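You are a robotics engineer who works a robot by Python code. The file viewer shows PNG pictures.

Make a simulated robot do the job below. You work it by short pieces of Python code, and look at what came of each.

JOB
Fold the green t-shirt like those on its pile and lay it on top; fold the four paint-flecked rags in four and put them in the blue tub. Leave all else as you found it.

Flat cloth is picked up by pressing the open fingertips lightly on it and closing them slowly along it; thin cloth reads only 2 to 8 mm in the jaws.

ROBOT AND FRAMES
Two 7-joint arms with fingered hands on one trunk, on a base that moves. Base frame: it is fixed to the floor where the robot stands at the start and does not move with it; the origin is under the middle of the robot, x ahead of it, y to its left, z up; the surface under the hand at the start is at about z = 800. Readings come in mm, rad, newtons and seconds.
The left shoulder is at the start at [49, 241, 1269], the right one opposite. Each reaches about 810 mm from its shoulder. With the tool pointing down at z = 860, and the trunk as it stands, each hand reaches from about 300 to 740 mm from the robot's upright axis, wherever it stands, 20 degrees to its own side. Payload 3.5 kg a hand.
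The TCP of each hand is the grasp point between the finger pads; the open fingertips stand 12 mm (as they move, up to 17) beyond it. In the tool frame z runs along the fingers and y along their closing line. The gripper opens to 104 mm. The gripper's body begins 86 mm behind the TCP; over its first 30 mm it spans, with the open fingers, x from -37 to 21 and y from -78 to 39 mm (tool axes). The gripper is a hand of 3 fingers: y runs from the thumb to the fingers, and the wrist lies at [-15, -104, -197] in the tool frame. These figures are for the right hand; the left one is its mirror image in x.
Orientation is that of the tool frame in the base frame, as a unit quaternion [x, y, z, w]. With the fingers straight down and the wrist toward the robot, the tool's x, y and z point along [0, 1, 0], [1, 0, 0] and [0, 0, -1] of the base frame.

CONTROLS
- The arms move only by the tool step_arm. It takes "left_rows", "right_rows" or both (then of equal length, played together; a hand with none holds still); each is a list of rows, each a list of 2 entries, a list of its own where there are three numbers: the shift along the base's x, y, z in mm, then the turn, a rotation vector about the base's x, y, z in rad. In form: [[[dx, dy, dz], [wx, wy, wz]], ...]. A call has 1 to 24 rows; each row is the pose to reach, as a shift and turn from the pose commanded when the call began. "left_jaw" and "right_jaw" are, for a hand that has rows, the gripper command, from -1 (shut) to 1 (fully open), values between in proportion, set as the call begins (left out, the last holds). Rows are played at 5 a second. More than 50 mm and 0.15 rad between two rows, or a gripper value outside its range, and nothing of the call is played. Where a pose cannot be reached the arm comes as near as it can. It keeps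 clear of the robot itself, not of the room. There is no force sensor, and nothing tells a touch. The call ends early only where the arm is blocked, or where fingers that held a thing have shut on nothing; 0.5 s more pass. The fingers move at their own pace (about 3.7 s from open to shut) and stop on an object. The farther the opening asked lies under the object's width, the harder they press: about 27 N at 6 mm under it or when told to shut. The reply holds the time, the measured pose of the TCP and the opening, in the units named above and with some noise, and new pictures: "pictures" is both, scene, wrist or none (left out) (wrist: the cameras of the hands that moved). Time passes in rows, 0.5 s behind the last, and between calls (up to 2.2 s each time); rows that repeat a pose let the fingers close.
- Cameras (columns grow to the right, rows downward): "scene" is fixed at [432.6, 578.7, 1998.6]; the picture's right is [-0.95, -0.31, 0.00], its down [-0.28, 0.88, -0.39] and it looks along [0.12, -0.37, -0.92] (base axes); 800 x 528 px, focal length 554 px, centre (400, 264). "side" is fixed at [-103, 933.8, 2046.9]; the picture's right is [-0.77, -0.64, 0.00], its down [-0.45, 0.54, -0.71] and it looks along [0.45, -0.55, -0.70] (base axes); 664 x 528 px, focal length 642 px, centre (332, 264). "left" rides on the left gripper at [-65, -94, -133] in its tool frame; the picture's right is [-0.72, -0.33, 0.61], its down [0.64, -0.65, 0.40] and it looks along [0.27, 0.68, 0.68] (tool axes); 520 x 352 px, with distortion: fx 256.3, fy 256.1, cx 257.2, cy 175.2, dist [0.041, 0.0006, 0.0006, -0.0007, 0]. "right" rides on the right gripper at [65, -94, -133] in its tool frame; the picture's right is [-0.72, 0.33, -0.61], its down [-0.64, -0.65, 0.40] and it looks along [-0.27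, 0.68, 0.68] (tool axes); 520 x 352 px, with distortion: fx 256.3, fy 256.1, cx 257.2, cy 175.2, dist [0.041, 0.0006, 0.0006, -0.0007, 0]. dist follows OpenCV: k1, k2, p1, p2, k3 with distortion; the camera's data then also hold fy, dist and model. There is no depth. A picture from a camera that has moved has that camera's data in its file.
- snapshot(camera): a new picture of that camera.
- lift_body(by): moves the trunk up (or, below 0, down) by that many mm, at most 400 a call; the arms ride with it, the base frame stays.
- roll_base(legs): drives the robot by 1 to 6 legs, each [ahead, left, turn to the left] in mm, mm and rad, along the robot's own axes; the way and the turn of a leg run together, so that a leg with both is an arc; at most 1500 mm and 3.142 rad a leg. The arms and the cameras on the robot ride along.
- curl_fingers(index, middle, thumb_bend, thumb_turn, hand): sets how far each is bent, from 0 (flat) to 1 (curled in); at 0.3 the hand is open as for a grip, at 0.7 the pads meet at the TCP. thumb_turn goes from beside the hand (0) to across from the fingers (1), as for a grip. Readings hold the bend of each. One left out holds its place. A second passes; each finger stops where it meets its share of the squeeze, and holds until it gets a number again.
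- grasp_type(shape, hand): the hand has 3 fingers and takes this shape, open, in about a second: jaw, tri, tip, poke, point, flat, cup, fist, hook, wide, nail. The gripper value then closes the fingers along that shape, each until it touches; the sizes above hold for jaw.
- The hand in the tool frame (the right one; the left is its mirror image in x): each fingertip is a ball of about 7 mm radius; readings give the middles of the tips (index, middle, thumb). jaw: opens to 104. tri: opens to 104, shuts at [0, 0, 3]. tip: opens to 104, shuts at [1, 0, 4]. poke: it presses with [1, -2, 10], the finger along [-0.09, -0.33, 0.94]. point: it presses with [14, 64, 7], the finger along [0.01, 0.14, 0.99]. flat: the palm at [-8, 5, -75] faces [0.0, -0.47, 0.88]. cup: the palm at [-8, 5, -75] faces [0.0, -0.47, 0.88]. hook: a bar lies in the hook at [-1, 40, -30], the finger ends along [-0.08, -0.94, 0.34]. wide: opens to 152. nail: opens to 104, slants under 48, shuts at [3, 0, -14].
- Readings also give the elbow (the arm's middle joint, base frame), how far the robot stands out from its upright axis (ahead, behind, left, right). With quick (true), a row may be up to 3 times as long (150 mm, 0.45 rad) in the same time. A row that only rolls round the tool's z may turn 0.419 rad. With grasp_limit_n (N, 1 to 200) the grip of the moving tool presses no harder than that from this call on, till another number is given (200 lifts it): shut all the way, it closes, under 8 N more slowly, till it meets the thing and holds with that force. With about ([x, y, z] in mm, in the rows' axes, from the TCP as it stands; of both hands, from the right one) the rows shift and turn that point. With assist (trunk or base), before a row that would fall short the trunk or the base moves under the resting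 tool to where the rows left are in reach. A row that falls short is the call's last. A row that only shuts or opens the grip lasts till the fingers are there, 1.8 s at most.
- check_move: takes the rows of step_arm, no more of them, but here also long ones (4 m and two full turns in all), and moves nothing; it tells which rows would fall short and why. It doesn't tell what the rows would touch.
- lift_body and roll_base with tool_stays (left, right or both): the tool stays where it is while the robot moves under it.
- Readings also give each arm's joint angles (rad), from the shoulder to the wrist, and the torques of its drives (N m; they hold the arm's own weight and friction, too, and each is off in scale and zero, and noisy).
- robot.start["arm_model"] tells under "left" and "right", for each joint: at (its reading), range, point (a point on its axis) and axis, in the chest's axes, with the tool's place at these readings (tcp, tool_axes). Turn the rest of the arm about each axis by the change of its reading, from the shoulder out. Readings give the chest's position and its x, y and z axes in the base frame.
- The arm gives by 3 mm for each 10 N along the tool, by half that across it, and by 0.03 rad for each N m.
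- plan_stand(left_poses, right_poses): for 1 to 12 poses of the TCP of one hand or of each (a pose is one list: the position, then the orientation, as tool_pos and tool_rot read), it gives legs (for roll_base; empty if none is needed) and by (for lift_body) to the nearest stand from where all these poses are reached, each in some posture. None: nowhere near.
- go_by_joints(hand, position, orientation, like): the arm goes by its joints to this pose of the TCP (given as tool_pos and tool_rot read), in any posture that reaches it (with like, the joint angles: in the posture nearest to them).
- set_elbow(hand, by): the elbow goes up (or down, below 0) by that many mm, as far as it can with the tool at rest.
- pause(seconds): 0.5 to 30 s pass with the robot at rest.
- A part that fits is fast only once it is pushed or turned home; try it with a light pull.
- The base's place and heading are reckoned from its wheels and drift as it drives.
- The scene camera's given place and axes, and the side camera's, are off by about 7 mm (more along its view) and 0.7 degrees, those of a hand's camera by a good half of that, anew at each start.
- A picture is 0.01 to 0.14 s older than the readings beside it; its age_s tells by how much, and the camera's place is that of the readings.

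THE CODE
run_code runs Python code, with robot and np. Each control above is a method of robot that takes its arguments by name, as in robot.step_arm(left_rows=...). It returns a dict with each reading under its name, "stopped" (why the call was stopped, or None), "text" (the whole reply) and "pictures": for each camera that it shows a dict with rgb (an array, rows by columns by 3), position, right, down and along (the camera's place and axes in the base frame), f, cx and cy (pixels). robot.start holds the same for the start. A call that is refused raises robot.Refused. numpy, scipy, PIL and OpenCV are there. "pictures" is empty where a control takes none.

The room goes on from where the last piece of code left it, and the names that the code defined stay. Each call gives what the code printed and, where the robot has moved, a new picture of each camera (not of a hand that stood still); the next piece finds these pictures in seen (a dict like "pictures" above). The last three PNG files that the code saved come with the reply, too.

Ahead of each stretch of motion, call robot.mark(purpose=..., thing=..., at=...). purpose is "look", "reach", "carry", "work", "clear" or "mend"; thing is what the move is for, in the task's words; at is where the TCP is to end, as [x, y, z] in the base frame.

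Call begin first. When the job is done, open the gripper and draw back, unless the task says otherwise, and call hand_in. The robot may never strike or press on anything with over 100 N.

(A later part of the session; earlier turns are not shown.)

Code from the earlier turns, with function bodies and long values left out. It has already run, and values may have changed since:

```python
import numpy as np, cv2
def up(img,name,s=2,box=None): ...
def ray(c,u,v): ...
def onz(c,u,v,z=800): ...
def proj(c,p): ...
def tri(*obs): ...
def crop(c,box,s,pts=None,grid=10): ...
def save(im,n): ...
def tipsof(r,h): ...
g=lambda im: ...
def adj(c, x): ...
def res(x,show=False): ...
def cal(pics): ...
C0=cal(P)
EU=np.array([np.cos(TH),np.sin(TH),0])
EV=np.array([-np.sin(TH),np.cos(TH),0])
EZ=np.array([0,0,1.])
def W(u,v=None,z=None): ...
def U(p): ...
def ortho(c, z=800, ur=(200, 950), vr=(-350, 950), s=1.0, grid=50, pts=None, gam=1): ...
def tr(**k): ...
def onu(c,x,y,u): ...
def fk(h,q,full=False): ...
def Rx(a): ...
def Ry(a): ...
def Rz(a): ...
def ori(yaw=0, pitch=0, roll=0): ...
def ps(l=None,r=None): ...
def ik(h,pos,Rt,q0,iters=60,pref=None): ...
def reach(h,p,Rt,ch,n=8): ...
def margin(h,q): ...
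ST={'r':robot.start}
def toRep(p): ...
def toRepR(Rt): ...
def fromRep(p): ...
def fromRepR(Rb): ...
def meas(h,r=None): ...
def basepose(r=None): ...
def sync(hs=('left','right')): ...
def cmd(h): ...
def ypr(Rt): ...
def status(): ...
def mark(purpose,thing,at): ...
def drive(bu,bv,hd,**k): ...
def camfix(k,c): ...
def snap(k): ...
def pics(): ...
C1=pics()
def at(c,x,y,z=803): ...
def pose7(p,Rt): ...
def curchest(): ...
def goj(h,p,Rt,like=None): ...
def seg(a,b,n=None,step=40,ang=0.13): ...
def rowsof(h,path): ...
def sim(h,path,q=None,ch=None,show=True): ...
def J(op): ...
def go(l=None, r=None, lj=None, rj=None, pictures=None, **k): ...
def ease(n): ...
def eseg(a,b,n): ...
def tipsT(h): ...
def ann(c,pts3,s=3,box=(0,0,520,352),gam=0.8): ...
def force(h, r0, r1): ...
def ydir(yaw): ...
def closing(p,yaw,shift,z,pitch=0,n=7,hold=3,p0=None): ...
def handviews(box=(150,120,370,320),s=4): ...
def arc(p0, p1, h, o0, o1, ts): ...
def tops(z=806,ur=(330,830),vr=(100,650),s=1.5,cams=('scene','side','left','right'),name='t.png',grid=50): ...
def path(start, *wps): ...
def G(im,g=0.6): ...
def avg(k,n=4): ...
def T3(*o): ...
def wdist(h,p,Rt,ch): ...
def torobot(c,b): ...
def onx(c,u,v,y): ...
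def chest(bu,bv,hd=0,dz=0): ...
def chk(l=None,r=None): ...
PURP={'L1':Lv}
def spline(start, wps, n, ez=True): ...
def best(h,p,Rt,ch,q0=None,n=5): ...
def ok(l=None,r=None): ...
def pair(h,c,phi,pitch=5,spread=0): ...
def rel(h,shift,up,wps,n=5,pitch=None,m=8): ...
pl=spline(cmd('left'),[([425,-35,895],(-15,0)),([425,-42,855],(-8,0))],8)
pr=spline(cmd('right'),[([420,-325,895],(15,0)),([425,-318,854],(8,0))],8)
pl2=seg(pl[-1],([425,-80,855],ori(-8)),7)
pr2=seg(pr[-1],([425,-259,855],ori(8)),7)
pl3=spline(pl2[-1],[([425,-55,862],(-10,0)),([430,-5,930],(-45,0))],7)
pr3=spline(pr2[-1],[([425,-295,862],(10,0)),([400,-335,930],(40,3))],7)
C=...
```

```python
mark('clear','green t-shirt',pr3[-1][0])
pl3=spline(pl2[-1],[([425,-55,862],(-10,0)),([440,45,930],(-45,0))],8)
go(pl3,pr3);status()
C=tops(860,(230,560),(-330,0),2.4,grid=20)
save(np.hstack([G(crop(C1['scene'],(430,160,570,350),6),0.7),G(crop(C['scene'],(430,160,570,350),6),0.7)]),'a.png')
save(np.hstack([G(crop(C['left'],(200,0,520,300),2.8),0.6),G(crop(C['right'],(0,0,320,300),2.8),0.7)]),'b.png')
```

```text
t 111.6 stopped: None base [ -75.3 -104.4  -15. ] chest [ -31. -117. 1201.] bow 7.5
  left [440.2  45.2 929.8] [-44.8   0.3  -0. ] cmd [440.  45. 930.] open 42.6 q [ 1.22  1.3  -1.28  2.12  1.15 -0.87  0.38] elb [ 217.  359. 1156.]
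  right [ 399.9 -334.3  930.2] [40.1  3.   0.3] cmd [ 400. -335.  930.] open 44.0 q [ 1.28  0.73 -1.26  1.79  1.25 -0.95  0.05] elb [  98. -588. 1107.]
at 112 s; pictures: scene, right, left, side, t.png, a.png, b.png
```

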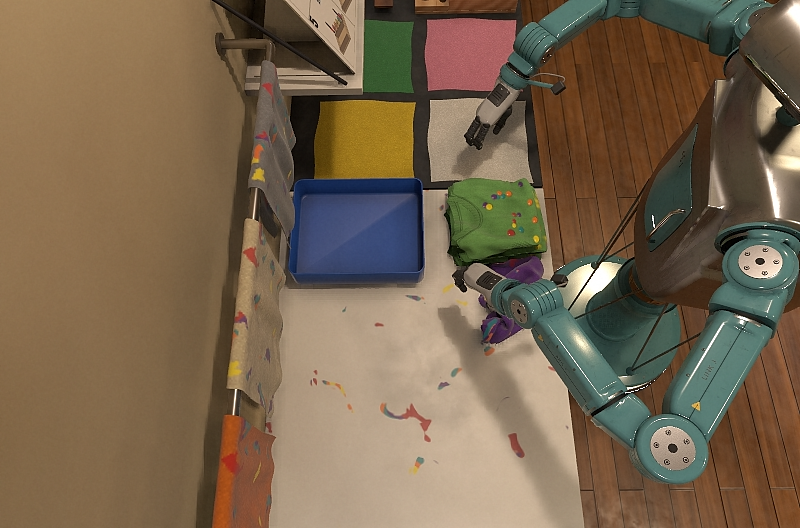

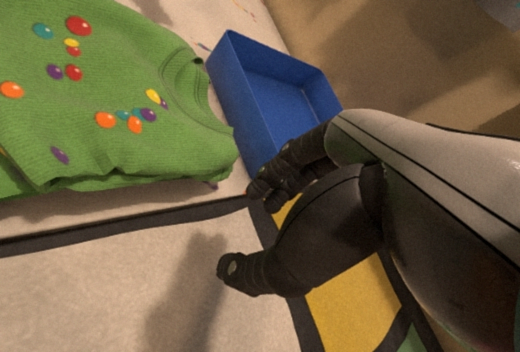

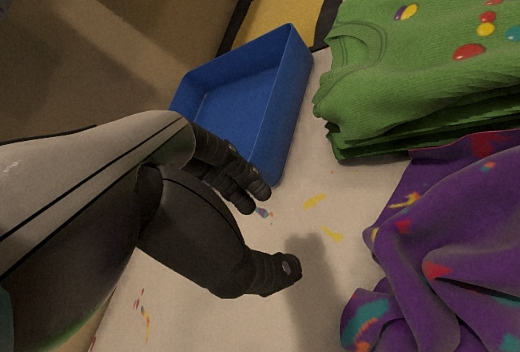

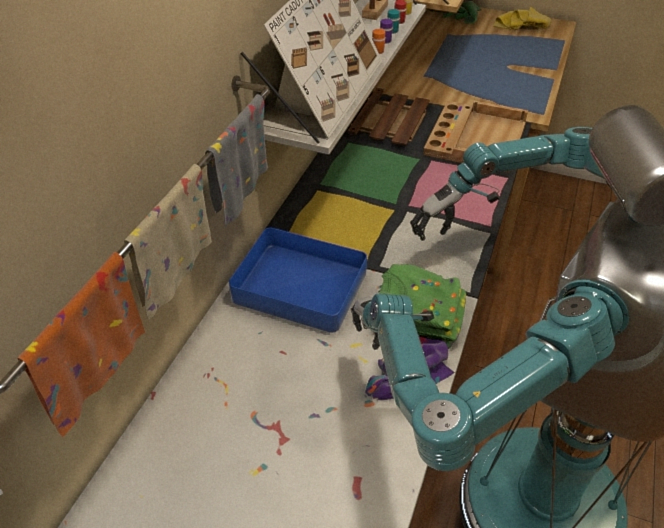

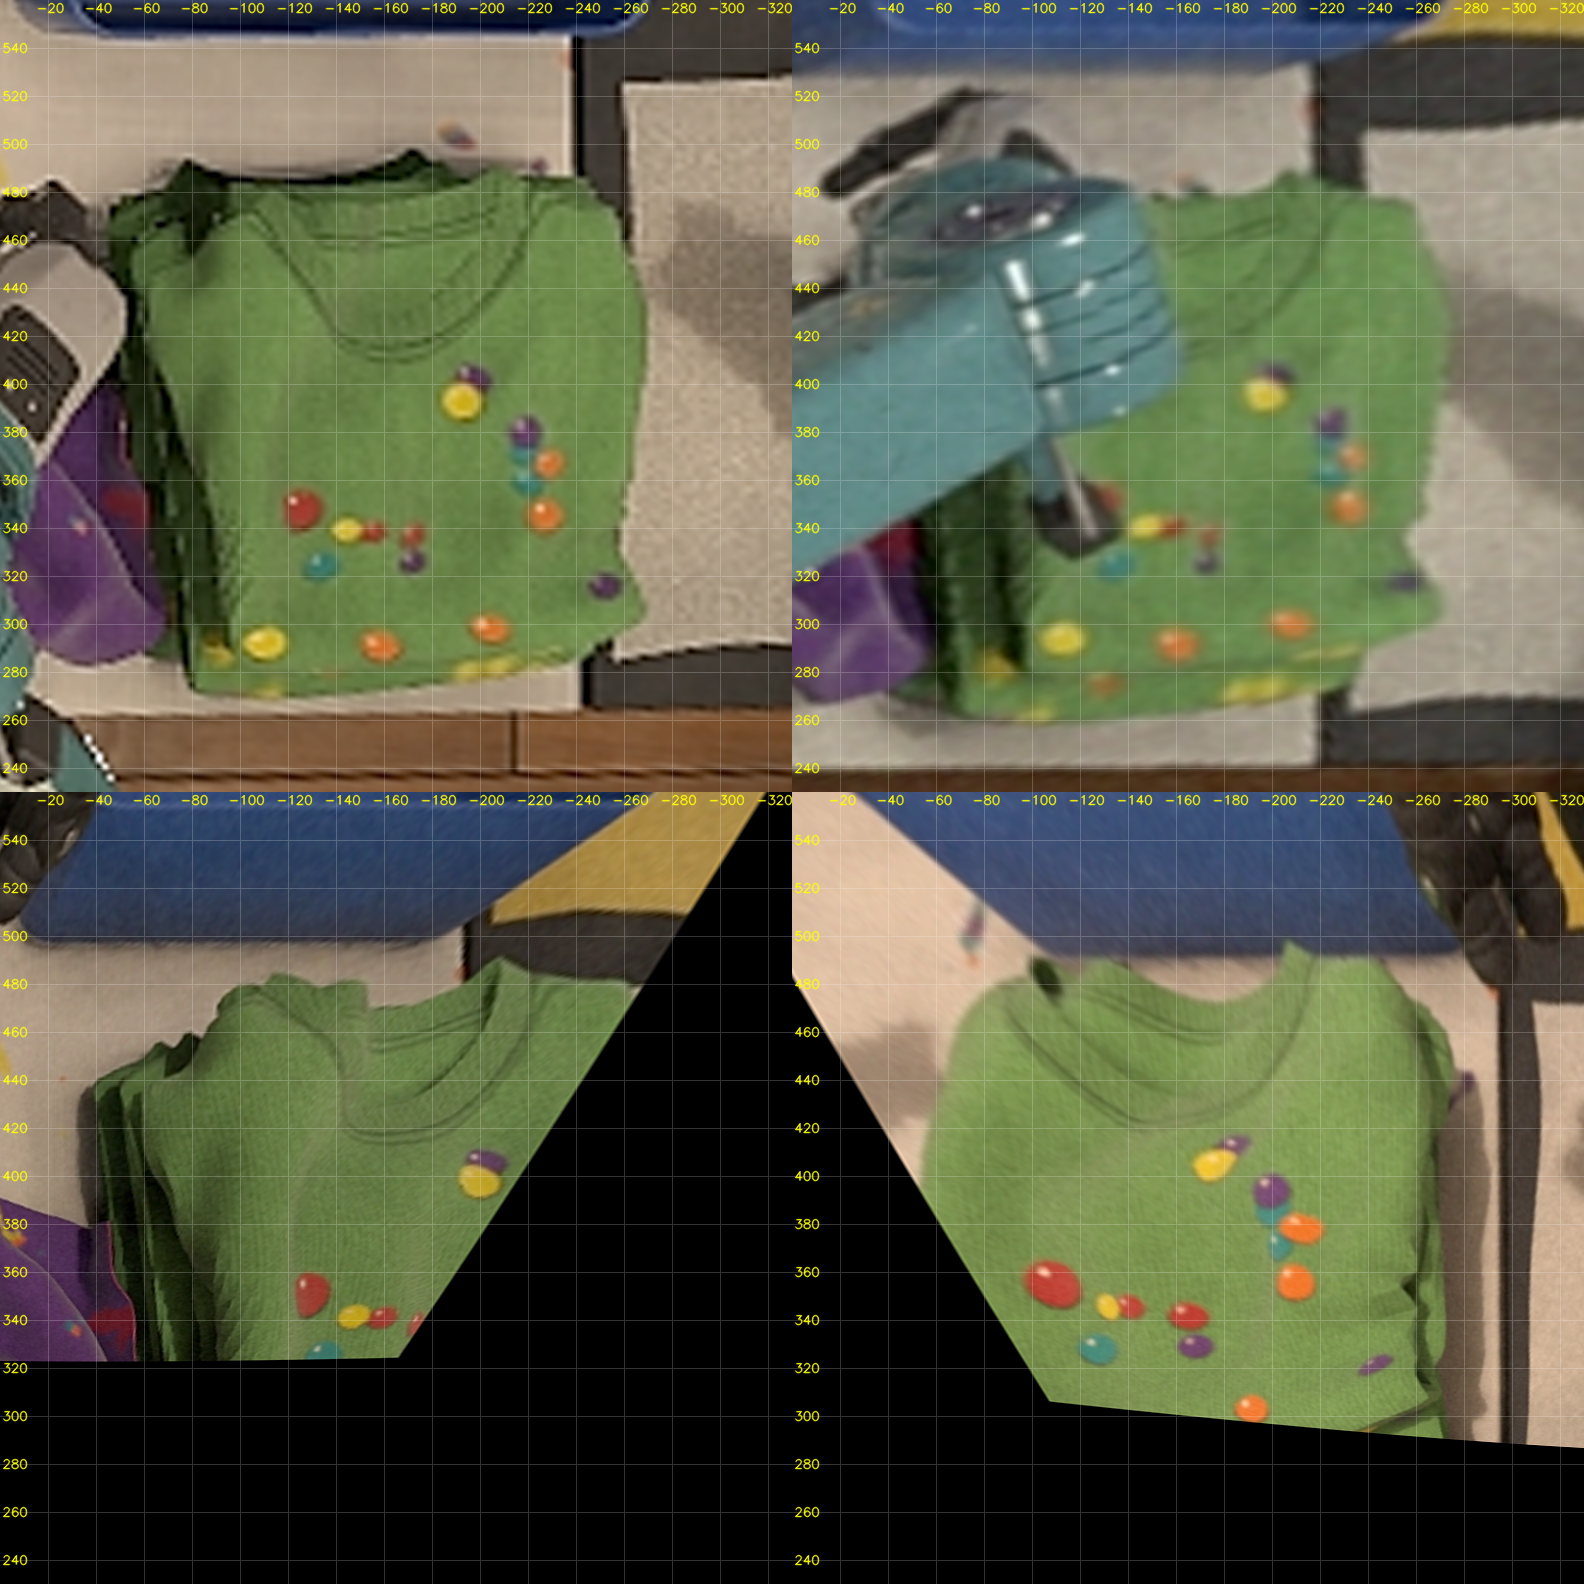

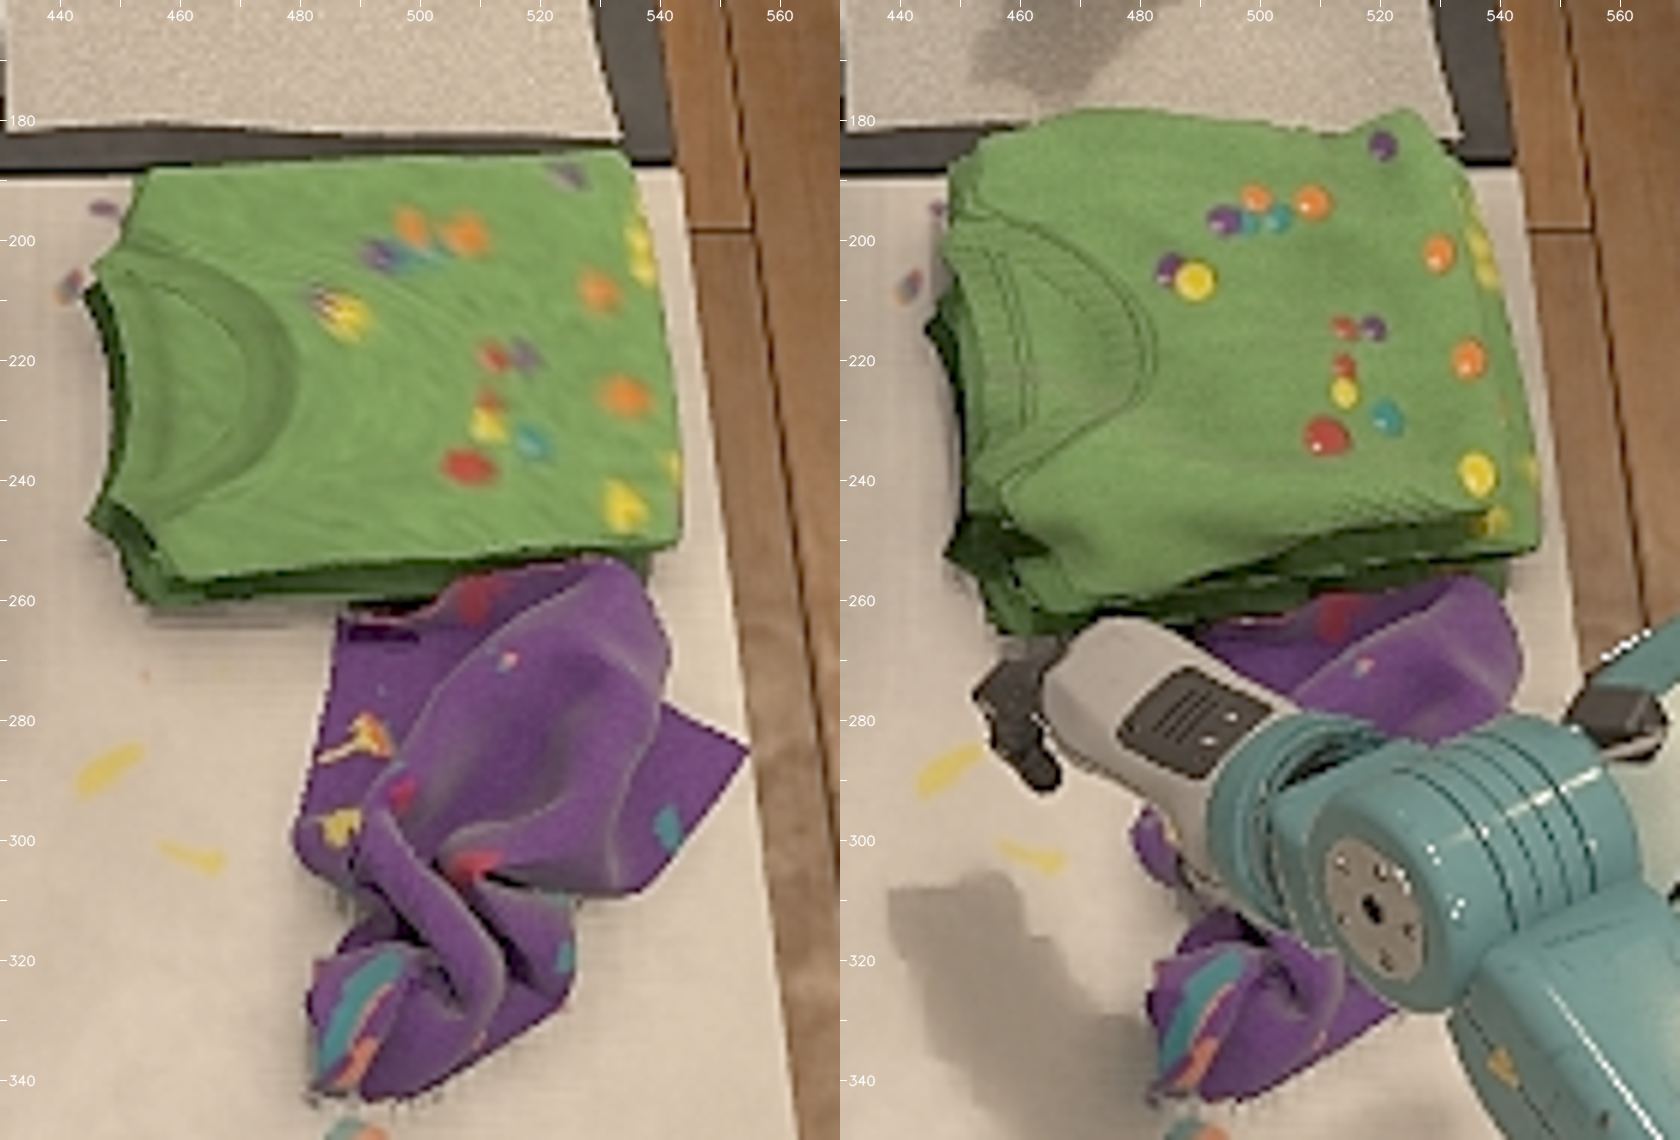

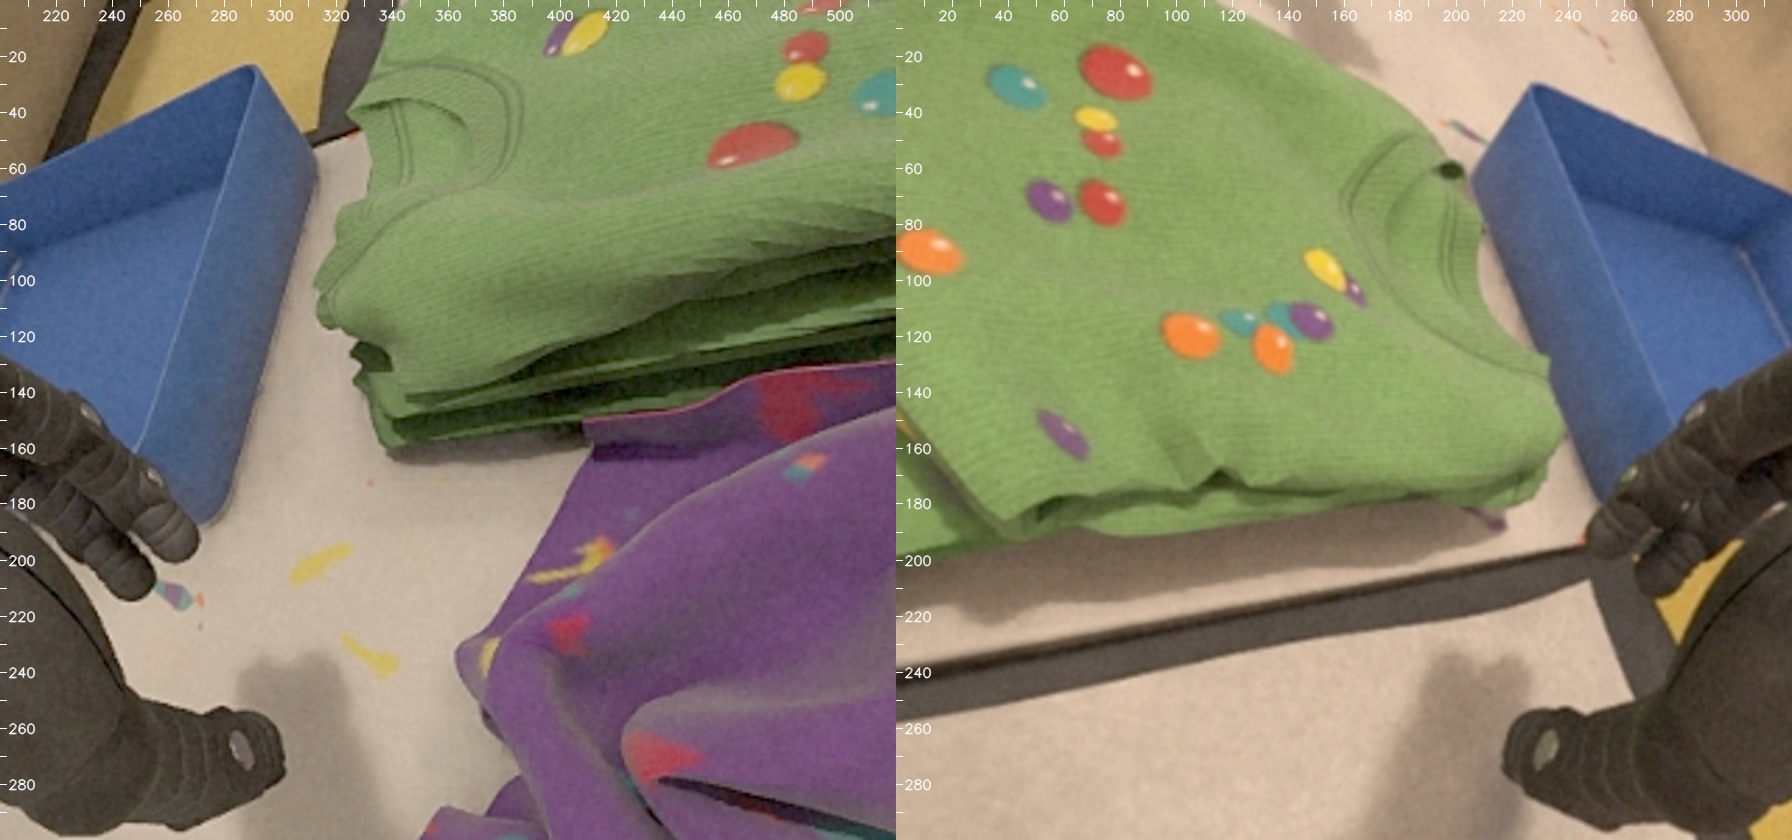

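```python
PURP['L2']=avg('left',3)
Sv=avg('scene',3);Dv=avg('side',4)
print('shelf',T3((Sv,362.5,88.5),(Dv,330,147)),T3((Sv,362.5,94.5),(Dv,330,152.5)))
print('rod',T3((Sv,346,83),(Dv,318,142)),'poster',T3((Sv,355,73.5),(Dv,326.5,137)))
print('bracket',T3((Sv,270,44),(Dv,268,89)),T3((Sv,220,44),(Dv,236,84)))
def front(c,u=790,vr=(-300,650),zr=(1080,1350),s=1.7,grid=20,pts=None,gam=0.7):
    zs=zr[1]-(np.arange(int((zr[1]-zr[0])*s))+.5)/s; vs=vr[1]-(np.arange(int((vr[1]-vr[0])*s))+.5)/s
    ZZ,VV=np.meshgrid(zs,vs,indexing='ij')
    uv=proj(c,u*EU+VV[...,None]*EV+ZZ[...,None]*EZ).astype(np.float32)-0.5
    im=G(cv2.remap(c['rgb'],uv[...,0],uv[...,1],cv2.INTER_CUBIC),gam);ov=im.copy()
    for z in range(int(np.ceil(zr[0]/grid))*grid,zr[1],grid): cv2.line(ov,(0,int((zr[1]-z)*s)),(im.shape[1],int((zr[1]-z)*s)),(255,255,255),1)
    for v in range(int(np.ceil(vr[0]/grid))*grid,vr[1],grid): cv2.line(ov,(int((vr[1]-v)*s),0),(int((vr[1]-v)*s),im.shape[0]),(255,255,255),1)
    im=cv2.addWeighted(im,.85,ov,.15,0)
    for z in range(int(np.ceil(zr[0]/grid))*grid,zr[1],grid): cv2.putText(im,str(z),(2,int((zr[1]-z)*s)+4),0,0.4,(255,255,0),1,cv2.LINE_AA)
    for v in range(int(np.ceil(vr[0]/grid/2))*grid*2,vr[1],grid*2): cv2.putText(im,str(v),(int((vr[1]-v)*s)-12,12),0,0.4,(255,255,0),1,cv2.LINE_AA)
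    if pts is not None:
        for p in pts: cv2.circle(im,(int((vr[1]-p[1])*s),int((zr[1]-p[2])*s)),3,(255,0,0),-1)
    return im
def fix0(c,t):  # older hand pictures are already in world axes
    return c
save(np.vstack([front(Dv),front(C0['right']),front(C1['right'])]),'a.png')
save(G(crop(Sv,(205,140,305,528),4),0.7),'b.png')
```

```text
shelf (array([ 665.1, -283.2, 1161.5]), [2.6, 2.6]) (array([ 665.7, -283.5, 1144.9]), [3.3, 3.3])
rod (array([ 697.7, -292.2, 1163.5]), [0.3, 0.3]) poster (array([ 680.4, -305. , 1174.1]), [0.1, 0.1])
bracket (array([ 804.6, -254.8, 1301.8]), [2.0, 2.0]) (array([ 889.6, -261.7, 1294.1]), [0.9, 0.9])
at 112 s; pictures: a.png, b.png
```

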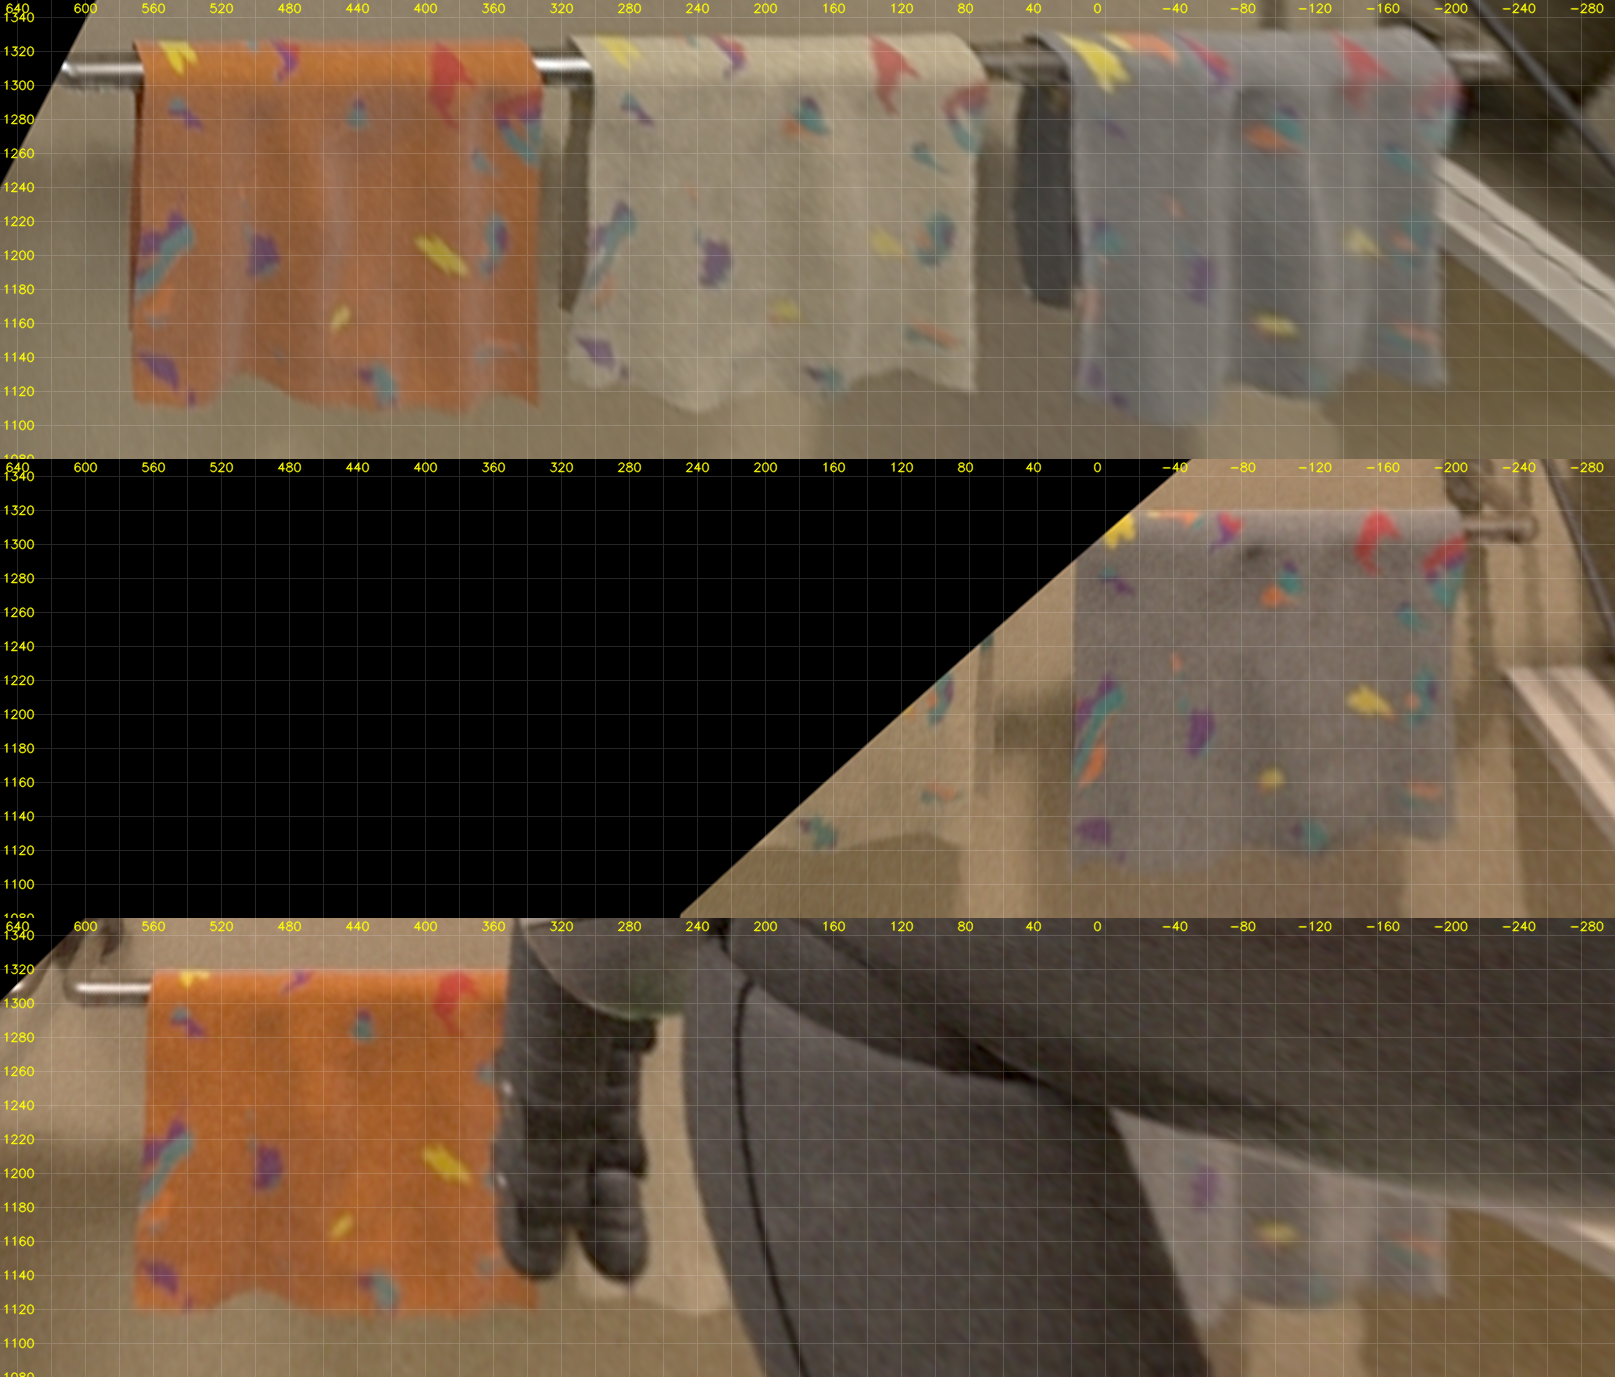

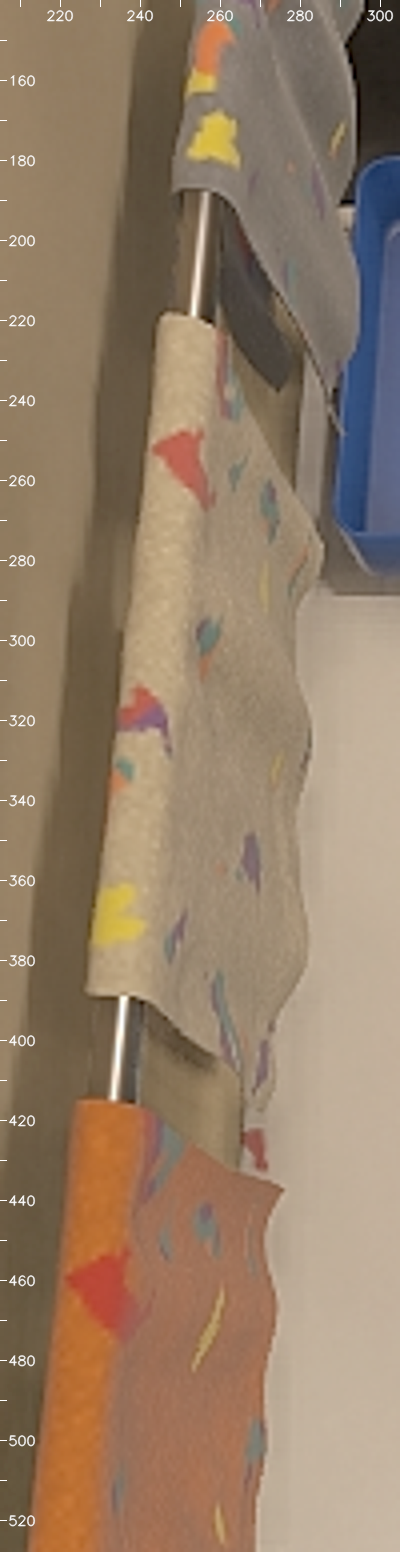

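```python
def osp(wps,n,ez=True):
    # spline through (pos,(yaw,pitch,roll)), the first being the start
    from scipy.interpolate import PchipInterpolator as PI
    P_=np.array([np.concatenate([np.array(p,float),list(o)+[0]*(3-len(o))]) for p,o in wps])
    d=np.sqrt((np.diff(P_[:,:3],axis=0)**2).sum(1)+(np.diff(P_[:,3:],axis=0)**2).sum(1)*25)
    s=np.concatenate([[0],np.cumsum(np.maximum(d,1e-3))]);f=PI(s/s[-1],P_)
    t=np.arange(1,n+1)/n
    if ez: t=0.5*t+0.5*t*t*(3-2*t)
    return [(x[:3],ori(*x[3:])) for x in f(t)]
def here(h):
    p,Rt=cmd(h);return (p,tuple(ypr(Rt)))
def simsum(h,path,q,ch,tag=''):
    cp,Rc=ch;qs=sim(h,path,q,ch,False)
    err=[np.linalg.norm(Rc@fk(h,x)[0]+cp-p[0]) for x,p in zip(qs,path)];el=np.array([Rc@fk(h,x,True)[2][3]+cp for x in qs])
    mg=[margin(h,x) for x in qs];i=int(np.argmin(mg))
    print(tag,h,'err',round(max(err)),'margin',round(min(mg),2),'at',i,'/',len(qs),qs[i],'end',qs[-1],'elbow zmin',el[el[:,2].argmin()].round())
    return qs[-1]
def pr2_(c,phi,half,o,sg):
    return (np.array(c,float)+Rz(phi)@np.array([0,sg*half,0]),(sg*o[0]+phi,o[1],-sg*o[2]))
for phi in (-45,-30,0):
  print('phi',phi)
  for h,sg in (('left',1),('right',-1)):
    ch=chest(50,-95,0,-70);q=np.array(ST['r'][h+'_joint angles'])
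    g=pr2_([790,-94,1133],0,98,(45,0,112),sg);pre=pr2_([750,-94,1110],0,135,(45,0,112),sg)
    st=pr2_([570,-94,930],0,180,(-35,0,0),sg)
    q=simsum(h,osp([st,pre,g],20),q,ch,'reach')
    up_=pr2_([520,-94,1250],0,100,(45,-5,85),sg)
    q=simsum(h,osp([g,pr2_([680,-94,1190],0,100,(45,0,100),sg),up_],10),q,ch,'pull')
    ch=chest(50,330,0,-70);d=ydir(phi);c=np.array([420,330,0])+np.array([0,1,0])*(-phi)
    w=[pr2_([520,331,1250],0,100,(45,-5,85),sg),pr2_(c-30*d+[0,0,1160],phi,102,(45,-10,65),sg),pr2_(c+175*d+[0,0,965],phi,102,(45,-20,40),sg),pr2_(c+12*d+[0,0,820],phi,102,(48,-25,35),sg)]
    q=simsum(h,osp(w,24),q,ch,'lay')
    d2=ydir(phi+90);m=c+87*d
    s2=(m-sg*70*d+[0,0,812],(phi+90-sg*18,0,0))
    q=simsum(h,osp([w[-1],((w[-1][0]+s2[0])/2+[0,0,70],tuple((np.array(w[-1][1])+s2[1])/2)),s2],14),q,ch,'pinch2')
```

```text
phi -45
reach left err 0 margin 0.21 at 19 / 20 [ 0.79 -0.2  -0.03  1.24  0.05 -0.03  1.61] end [ 0.79 -0.2  -0.03  1.24  0.05 -0.03  1.61] elbow zmin [212. 197. 916.]
pull left err 29 margin 0.03 at 8 / 10 [ 0.74 -0.28 -0.25  2.48 -0.23 -1.65  1.51] end [ 0.87 -0.16 -0.32  2.48 -0.19 -1.83  1.67] elbow zmin [265.  70. 946.]
lay left err 36 margin 0.03 at 0 / 24 [ 0.93 -0.   -0.25  2.48  0.1  -1.86  1.76] end [ 0.37  0.31 -0.3   1.84  0.69 -1.48  0.81] elbow zmin [212. 654. 924.]
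pinch2 left err 0 margin 0.03 at 11 / 14 [ 0.47  0.12 -0.99  2.06 -0.27 -1.98  1.31] end [ 0.45  0.08 -1.07  1.94 -0.36 -1.97  1.37] elbow zmin [226. 571. 916.]
reach right err 0 margin 0.2 at 19 / 20 [ 0.79 -0.2  -0.03  1.24  0.07 -0.03  1.59] end [ 0.79 -0.2  -0.03  1.24  0.07 -0.03  1.59] elbow zmin [ 211. -384.  915.]
pull right err 28 margin 0.03 at 8 / 10 [ 0.72 -0.34 -0.23  2.48 -0.26 -1.63  1.45] end [ 0.82 -0.31 -0.27  2.48 -0.28 -1.78  1.5 ] elbow zmin [ 264. -252.  947.]
lay right err 63 margin 0.03 at 0 / 24 [ 0.89 -0.26 -0.5   2.48 -0.48 -1.92  1.66] end [-0.36 -0.27 -0.8   2.13 -1.04 -1.6   2.35] elbow zmin [106. 196. 916.]
pinch2 right err 0 margin 0.11 at 5 / 14 [ 0.16 -0.11 -0.54  2.3  -0.29 -1.9   1.03] end [ 0.58  0.28 -0.55  1.68  0.78 -1.33 -0.49] elbow zmin [150. 138. 902.]
phi -30
reach left err 0 margin 0.21 at 19 / 20 [ 0.79 -0.2  -0.03  1.24  0.05 -0.03  1.61] end [ 0.79 -0.2  -0.03  1.24  0.05 -0.03  1.61] elbow zmin [212. 197. 916.]
pull left err 29 margin 0.03 at 8 / 10 [ 0.74 -0.28 -0.25  2.48 -0.23 -1.65  1.51] end [ 0.87 -0.16 -0.32  2.48 -0.19 -1.83  1.67] elbow zmin [265.  70. 946.]
lay left err 46 margin 0.03 at 0 / 24 [ 0.96  0.02 -0.3   2.48  0.07 -1.89  1.81] end [ 0.24  0.36 -0.34  2.03  0.53 -1.43  1.15] elbow zmin [174. 669. 918.]
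pinch2 left err 0 margin 0.03 at 7 / 14 [ 0.32 -0.03 -0.64  2.2  -0.31 -1.98  1.13] end [ 0.28 -0.18 -0.86  1.79 -0.71 -1.95  1.31] elbow zmin [196. 544. 908.]
reach right err 0 margin 0.2 at 19 / 20 [ 0.79 -0.2  -0.03  1.24  0.07 -0.03  1.59] end [ 0.79 -0.2  -0.03  1.24  0.07 -0.03  1.59] elbow zmin [ 211. -384.  915.]
pull right err 28 margin 0.03 at 8 / 10 [ 0.72 -0.34 -0.23  2.48 -0.26 -1.63  1.45] end [ 0.82 -0.31 -0.27  2.48 -0.28 -1.78  1.5 ] elbow zmin [ 264. -252.  947.]
lay right err 46 margin 0.03 at 0 / 24 [ 0.9  -0.25 -0.46  2.48 -0.42 -1.93  1.65] end [-0.39 -0.25 -0.61  2.27 -0.82 -1.42  1.94] elbow zmin [102. 192. 915.]
pinch2 right err 0 margin 0.14 at 5 / 14 [ 0.26 -0.06 -0.41  2.23 -0.02 -1.87  0.8 ] end [ 0.72  0.18 -0.55  1.41  0.92 -1.39 -0.83] elbow zmin [145. 135. 901.]
phi 0
reach left err 0 margin 0.21 at 19 / 20 [ 0.79 -0.2  -0.03  1.24  0.05 -0.03  1.61] end [ 0.79 -0.2  -0.03  1.24  0.05 -0.03  1.61] elbow zmin [212. 197. 916.]
pull left err 29 margin 0.03 at 8 / 10 [ 0.74 -0.28 -0.25  2.48 -0.23 -1.65  1.51] end [ 0.87 -0.16 -0.32  2.48 -0.19 -1.83  1.67] elbow zmin [265.  70. 946.]
lay left err 117 margin 0.03 at 0 / 24 [ 1.03  0.07 -0.46  2.48 -0.03 -1.98  1.96] end [-0.19 -0.29 -0.15  2.3  -0.2  -1.44  1.1 ] elbow zmin [109. 478. 911.]
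pinch2 left err 24 margin 0.03 at 7 / 14 [ 0.14 -0.37 -0.65  2.08 -0.89 -1.98  1.35] end [ 0.26 -0.37 -0.72  1.55 -0.87 -1.98  1.7 ] elbow zmin [ 57. 474. 919.]
reach right err 0 margin 0.2 at 19 / 20 [ 0.79 -0.2  -0.03  1.24  0.07 -0.03  1.59] end [ 0.79 -0.2  -0.03  1.24  0.07 -0.03  1.59] elbow zmin [ 211. -384.  915.]
pull right err 28 margin 0.03 at 8 / 10 [ 0.72 -0.34 -0.23  2.48 -0.26 -1.63  1.45] end [ 0.82 -0.31 -0.27  2.48 -0.28 -1.78  1.5 ] elbow zmin [ 264. -252.  947.]
lay right err 117 margin 0.03 at 0 / 24 [ 0.91 -0.23 -0.34  2.48 -0.26 -1.92  1.6 ] end [-0.19 -0.29 -0.15  2.29 -0.2  -1.44  1.1 ] elbow zmin [109. 182. 911.]
pinch2 right err 0 margin 0.16 at 0 / 14 [-0.11 -0.24 -0.16  2.29 -0.14 -1.54  1.01] end [ 1.03 -0.08 -0.55  0.76  1.01 -1.52 -1.46] elbow zmin [142. 139. 901.]
at 112 s; pictures: none, as the robot has not moved
```

```python
def trial(phi,dz,bu_rail,work,c,hd=0,upu=520,show=True):
  for h,sg in (('left',1),('right',-1)):
    ch=chest(bu_rail,-95,0,dz);q=np.array(ST['r'][h+'_joint angles'])
    p,Rt=fk(h,q);st=(ch[1]@p+ch[0],tuple(ypr(ch[1]@Rt)))
    g=pr2_([790,-94,1133],0,98,(45,0,108),sg);pre=pr2_([750,-94,1115],0,135,(45,0,108),sg)
    q=simsum(h,osp([st,pre,g],24),q,ch,'reach')
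    up_=pr2_([upu,-94,1240],0,100,(35,-10,80),sg)
    q=simsum(h,osp([g,pr2_([680,-94,1190],0,100,(42,0,95),sg),up_],10),q,ch,'pull')
    ch=chest(work[0],work[1],hd,dz);d=ydir(phi);c=np.array(c,float)
    p,Rt=fk(h,q);st=(ch[1]@p+ch[0],tuple(ypr(ch[1]@Rt)))
    w=[st,pr2_(c-10*d+[0,0,1150],phi,102,(38,-15,60),sg),pr2_(c+175*d+[0,0,965],phi,102,(40,-20,40),sg),pr2_(c+12*d+[0,0,820],phi,102,(45,-25,35),sg)]
    q=simsum(h,osp(w,24),q,ch,'lay')
    m=c+87*d
    s2=(m-sg*70*d+[0,0,812],(phi+90-sg*18,0,0))
    q=simsum(h,osp([w[-1],((w[-1][0]+s2[0])/2+[0,0,70],tuple((np.array(w[-1][1])+s2[1])/2)),s2],14),q,ch,'pinch2')
for phi in (-45,-60):
    print(phi);trial(phi,-35,15,(-10,300),[470,380,0])
```

```text
-45
reach left err 0 margin 0.43 at 0 / 24 [ 1.22  1.31 -1.28  2.08  1.23 -0.84  0.4 ] end [ 1.16  0.22 -1.1   0.87  1.88  0.55  0.82] elbow zmin [ 267.  301. 1062.]
pull left err 45 margin 0.03 at 4 / 10 [ 1.58  0.73 -1.68  1.87  2.83  0.96  0.26] end [ 2.42  0.85 -2.54  2.37  2.83  0.9   0.75] elbow zmin [ 321.  236. 1087.]
lay left err 15 margin 0.03 at 1 / 24 [ 2.47  1.   -2.54  2.27  2.79  0.49  0.67] end [ 1.42  0.54 -1.97  1.08  2.1  -0.54  0.53] elbow zmin [ 338.  519. 1153.]
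pinch2 left err 0 margin 0.03 at 4 / 14 [ 1.92  0.39 -2.54  1.59  1.25 -0.3   1.85] end [ 1.71 -0.03 -2.45  1.56  0.98 -1.11  2.44] elbow zmin [ 311.  677. 1171.]
reach right err 0 margin 0.26 at 23 / 24 [ 0.93 -0.14 -0.08  0.86  0.25  0.13  1.47] end [ 0.93 -0.14 -0.08  0.86  0.25  0.13  1.47] elbow zmin [ 188. -392.  960.]
pull right err 0 margin 0.09 at 9 / 10 [ 0.7  -0.24 -0.05  2.42  0.11 -1.73  1.42] end [ 0.7  -0.24 -0.05  2.42  0.11 -1.73  1.42] elbow zmin [ 236. -268.  988.]
lay right err 38 margin 0.03 at 1 / 24 [ 0.66 -0.3  -0.35  2.48 -0.3  -1.81  1.55] end [ 0.03 -0.36 -0.62  1.7  -0.84 -1.54  2.37] elbow zmin [ 76. 170. 954.]
pinch2 right err 0 margin 0.07 at 0 / 14 [ 0.06 -0.33 -0.61  1.76 -0.76 -1.56  2.21] end [ 0.96  0.03 -0.66  0.77  0.96 -1.02 -0.82] elbow zmin [ 94. 151. 949.]
-60
reach left err 0 margin 0.43 at 0 / 24 [ 1.22  1.31 -1.28  2.08  1.23 -0.84  0.4 ] end [ 1.16  0.22 -1.1   0.87  1.88  0.55  0.82] elbow zmin [ 267.  301. 1062.]
pull left err 45 margin 0.03 at 4 / 10 [ 1.58  0.73 -1.68  1.87  2.83  0.96  0.26] end [ 2.42  0.85 -2.54  2.37  2.83  0.9   0.75] elbow zmin [ 321.  236. 1087.]
lay left err 43 margin 0.04 at 0 / 24 [ 2.44  0.93 -2.53  2.31  2.79  0.69  0.73] end [ 1.23  0.31 -1.45  0.62  1.9  -0.95  0.11] elbow zmin [ 315.  606. 1108.]
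pinch2 left err 0 margin 0.63 at 13 / 14 [ 1.36  0.31 -1.94  1.65  0.53 -1.31  1.92] end [ 1.36  0.31 -1.94  1.65  0.53 -1.31  1.92] elbow zmin [ 311.  630. 1115.]
reach right err 0 margin 0.26 at 23 / 24 [ 0.93 -0.14 -0.08  0.86  0.25  0.13  1.47] end [ 0.93 -0.14 -0.08  0.86  0.25  0.13  1.47] elbow zmin [ 188. -392.  960.]
pull right err 0 margin 0.09 at 9 / 10 [ 0.7  -0.24 -0.05  2.42  0.11 -1.73  1.42] end [ 0.7  -0.24 -0.05  2.42  0.11 -1.73  1.42] elbow zmin [ 236. -268.  988.]
lay right err 69 margin 0.03 at 20 / 24 [ 0.14 -0.37 -0.55  1.78 -0.89 -1.75  2.4 ] end [ 0.14 -0.37 -0.77  1.54 -0.82 -1.76  2.77] elbow zmin [ 92. 178. 959.]
pinch2 right err 0 margin 0.07 at 0 / 14 [ 0.16 -0.33 -0.77  1.62 -0.77 -1.78  2.61] end [ 0.83  0.27 -0.87  1.24  0.82 -0.96 -0.22] elbow zmin [107. 147. 950.]
at 112 s; pictures: none, as the robot has not moved
```

```python
def trial(dz,bu_rail,work,u0,v0,tubst,upu=540):
  for h,sg in (('left',1),('right',-1)):
    ch=chest(bu_rail,-95,0,dz);q=np.array(ST['r'][h+'_joint angles'])
    p,Rt=fk(h,q);st=(ch[1]@p+ch[0],tuple(ypr(ch[1]@Rt)))
    g=pr2_([790,-94,1133],0,98,(48,0,55),sg);pre=pr2_([750,-94,1165],0,128,(48,0,55),sg)
    mid=pr2_([640,-94,1120],0,140,(20,0,40),sg)
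    q=simsum(h,osp([st,mid,pre,g],24),q,ch,'reach')
    up_=pr2_([upu,-94,1230],0,100,(35,0,60),sg)
    q=simsum(h,osp([g,pr2_([680,-94,1190],0,100,(42,0,60),sg),up_],10),q,ch,'pull')
    ch=chest(*work,dz);c=np.array([u0,v0,0.]);d=ydir(0)
    p,Rt=fk(h,q);st=(ch[1]@p+ch[0],tuple(ypr(ch[1]@Rt)))
    w=[st,pr2_(c-10*d+[0,0,1150],0,102,(30,0,55),sg),pr2_(c+175*d+[0,0,965],0,102,(35,-10,35),sg),pr2_(c+12*d+[0,0,820],0,102,(40,-20,25),sg)]
    q=simsum(h,osp(w,24),q,ch,'lay')
    s2=(c+[87-sg*70,0,812],(-sg*85,0,0))
    q=simsum(h,osp([w[-1],((w[-1][0]+s2[0])/2+[0,sg*30,70],tuple((np.array(w[-1][1])+s2[1])/2)),s2],14),q,ch,'pinch2')
    s3=(c+[87-sg*70+(50),0,1010],(-sg*85,0,-sg*(-15)))
    q=simsum(h,osp([s2,s3],8),q,ch,'lift')
    ch=chest(*tubst,dz)
    p,Rt=fk(h,q);st=(ch[1]@p+ch[0],tuple(ypr(ch[1]@Rt)))
    q=simsum(h,osp([st,([680-sg*70,-210,930],(-sg*85,0,sg*20)),([680-sg*70,-110,825],(-sg*85,0,sg*20))],12),q,ch,'tub')
trial(-35,25,(-30,300,0),430,300,(55,-120,10))
print(ori(-85,0,20)[:,2],ori(85,0,-20)[:,2])
```

```text
reach left err 0 margin 0.41 at 0 / 24 [ 1.24  1.27 -1.27  2.11  1.16 -0.89  0.42] end [ 1.45  0.28 -1.12  1.12  0.4  -1.02  2.07] elbow zmin [ 341.  293. 1178.]
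pull left err 0 margin 0.2 at 9 / 10 [ 1.41  0.77 -0.93  2.31  0.66 -1.51  2.27] end [ 1.41  0.77 -0.93  2.31  0.66 -1.51  2.27] elbow zmin [ 348.  276. 1171.]
lay left err 17 margin 0.03 at 2 / 24 [ 1.32  0.85 -0.96  2.48  0.64 -1.51  2.31] end [ 1.03  0.64 -1.5   1.84  0.53 -1.21  2.26] elbow zmin [ 235.  699. 1080.]
pinch2 left err 0 margin 0.65 at 2 / 14 [ 1.19  0.68 -1.55  1.86  0.72 -1.12  1.83] end [ 1.27  0.33 -1.69  1.28  1.69 -0.68 -0.73] elbow zmin [ 239.  703. 1091.]
lift left err 0 margin 0.75 at 0 / 8 [ 1.3   0.35 -1.7   1.33  1.67 -0.68 -0.68] end [ 1.67  0.44 -1.65  1.59  1.56 -0.8  -0.42] elbow zmin [ 299.  617. 1124.]
tub left err 0 margin 0.22 at 6 / 12 [ 1.46 -0.18 -1.66  0.91  1.55 -0.68 -0.73] end [ 1.27  0.03 -1.66  0.94  1.61 -0.57 -1.02] elbow zmin [ 345.  157. 1111.]
reach right err 0 margin 0.67 at 23 / 24 [ 1.42  0.26 -1.06  1.12  0.37 -1.03  2.03] end [ 1.42  0.26 -1.06  1.12  0.37 -1.03  2.03] elbow zmin [ 309. -519. 1151.]
pull right err 0 margin 0.2 at 9 / 10 [ 1.35  0.73 -0.87  2.31  0.64 -1.55  2.23] end [ 1.35  0.73 -0.87  2.31  0.64 -1.55  2.23] elbow zmin [ 349. -459. 1160.]
lay right err 17 margin 0.03 at 2 / 24 [ 1.26  0.81 -0.89  2.48  0.62 -1.54  2.26] end [ 0.88  0.62 -1.3   1.84  0.47 -1.27  2.13] elbow zmin [ 214.  -94. 1052.]
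pinch2 right err 48 margin 0.03 at 12 / 14 [ 1.28 -0.19 -1.23  0.06  1.81 -1.04 -1.42] end [ 1.26 -0.2  -1.22  0.06  1.83 -1.06 -1.53] elbow zmin [ 222.  -96. 1062.]
lift right err 41 margin 0.03 at 3 / 8 [ 1.44 -0.22 -1.25  0.06  1.83 -1.09 -1.49] end [ 1.59 -0.14 -1.28  0.23  1.79 -1.1  -1.35] elbow zmin [ 299.  146. 1133.]
tub right err 15 margin 0.26 at 10 / 12 [ 1.28  0.1  -1.23  0.29  1.81 -0.79 -1.59] end [ 1.23  0.08 -1.22  0.35  1.75 -0.73 -1.53] elbow zmin [ 426. -296. 1112.]
[ 0.34  0.03 -0.94] [ 0.34 -0.03 -0.94]
at 112 s; pictures: none, as the robot has not moved
```

```python
out=[]
for dz in (-70,-35,0,40):
 for hd in (0,6,12):
  for u0 in range(380,520,15):
   for db in (-40,0,40,80):
    ch=chest(20,300+db,hd,dz);c=np.array([u0,300,0.])
    near=[wdist(h,p,ori(*o),ch) for h,sg in (('left',1),('right',-1)) for p,o in [pr2_(c+[0,0,1135],0,102,(40,-20,40),sg),pr2_(c+[45,0,1090],0,102,(40,-20,40),sg)]]
    far=[wdist('right',c+[155,0,812],ori(85,0,-10),ch),wdist('left',c+[18,0,812],ori(-85,0,0),ch),wdist('left',*[(p,ori(*o)) for p,o in [pr2_(c+[175,0,965],0,102,(35,-10,35),1)]][0],ch)]
    out.append((min(min(near)-255,570-max(far)),dz,hd,u0,db,np.round(near),np.round(far)))
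for dz in (-70,-35,0,40):
    for o in sorted([o for o in out if o[1]==dz],key=lambda o:-o[0])[:3]:print(*o)
```

```text
21.142462542412886 -70 0 470 80 [311. 338. 276. 306.] [546. 497. 457.]
19.692486164363004 -70 6 500 80 [361. 391. 282. 312.] [550. 546. 510.]
18.047802692938376 -70 0 470 40 [295. 323. 277. 307.] [552. 481. 444.]
10.73207209071552 -35 6 485 80 [347. 382. 266. 303.] [559. 555. 511.]
6.194584218243051 -35 0 455 40 [280. 315. 261. 298.] [561. 492. 446.]
5.685335428799476 -35 6 485 40 [332. 368. 266. 302.] [564. 540. 500.]
-0.5408015775723527 0 6 470 80 [338. 377. 254. 297.] [570. 566. 515.]
-5.321474754188898 0 6 470 40 [322. 363. 254. 297.] [575. 552. 504.]
-5.335057545145617 0 0 440 40 [270. 309. 250. 292.] [572. 506. 451.]
-13.272996596122425 40 0 425 80 [283. 326. 244. 293.] [583. 540. 474.]
-15.38499870417138 40 6 425 -40 [270. 319. 240. 286.] [585. 525. 472.]
-17.108201461424642 40 6 455 80 [333. 377. 249. 298.] [587. 582. 524.]
at 112 s; pictures: none, as the robot has not moved
```

```python
mark('reach','grey paint-flecked rag',[735,-215,1175])
r=drive(20,-95,0);status()
GL=(48,0,-55);GR=(-48,0,55)
def zdir(o): return ori(*o)[:,2]
tl=np.array([788,4,1133.]);tr_=np.array([795,-191,1134.])
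prl=tl-60*zdir(GL)+[-25,-10,0];prr=tr_-60*zdir(GR)+[-45,25,5]
pl=osp([here('left'),([590,110,1060],(10,0,-35)),(prl,GL)],22)
pr=osp([here('right'),([590,-205,1070],(0,0,40)),(prr,GR)],22)
simsum('left',pl,None,curchest());simsum('right',pr,None,curchest());print(prl,prr)
if ok(pl,pr):
    go(pl,pr,40,40);status()
```

```text
t 113.2 stopped: None base [ 20.7 -95.8  -0.1] chest [  67.  -96. 1201.] bow 7.6
  left [482.2 179.2 928.8] [-30.2   0.2   0. ] cmd [482.2 179.2 928.8] open 42.6 q [ 1.22  1.3  -1.29  2.12  1.15 -0.87  0.38] elb [ 189.  427. 1156.]
  right [ 539.4 -198.   930.2] [54.5  3.1  0. ] cmd [ 539.4 -198.   930.2] open 44.0 q [ 1.28  0.73 -1.26  1.79  1.24 -0.95  0.05] elb [ 310. -518. 1107.]
 left err 0 margin 0.41 at 0 / 22 [ 1.23  1.29 -1.27  2.1   1.18 -0.88  0.41] end [ 1.55  0.5  -1.11  1.55  0.52 -1.3   2.12] elbow zmin [ 296.  361. 1155.]
 right err 0 margin 0.63 at 21 / 22 [ 1.52  0.43 -1.04  1.58  0.47 -1.38  2.11] end [ 1.52  0.43 -1.04  1.58  0.47 -1.38  2.11] elbow zmin [ 311. -519. 1109.]
[ 726.48   26.89 1167.41] [ 713.48 -198.89 1173.41]
t 118.0 stopped: None base [ 21.1 -95.8  -0.1] chest [  67.  -96. 1201.] bow 7.5
  left [ 726.2   26.7 1167.8] [ 47.9  -0.1 -55.2] cmd [ 726.5   26.9 1167.4] open 40.2 q [ 1.54  0.5  -1.1   1.55  0.52 -1.3   2.12] elb [ 365.  266. 1167.]
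  right [ 713.1 -198.6 1173.5] [-47.8  -0.2  55. ] cmd [ 713.5 -198.9 1173.4] open 40.9 q [ 1.5   0.43 -1.02  1.58  0.47 -1.38  2.1 ] elb [ 367. -441. 1157.]
at 118 s; pictures: scene, right, left, side
```

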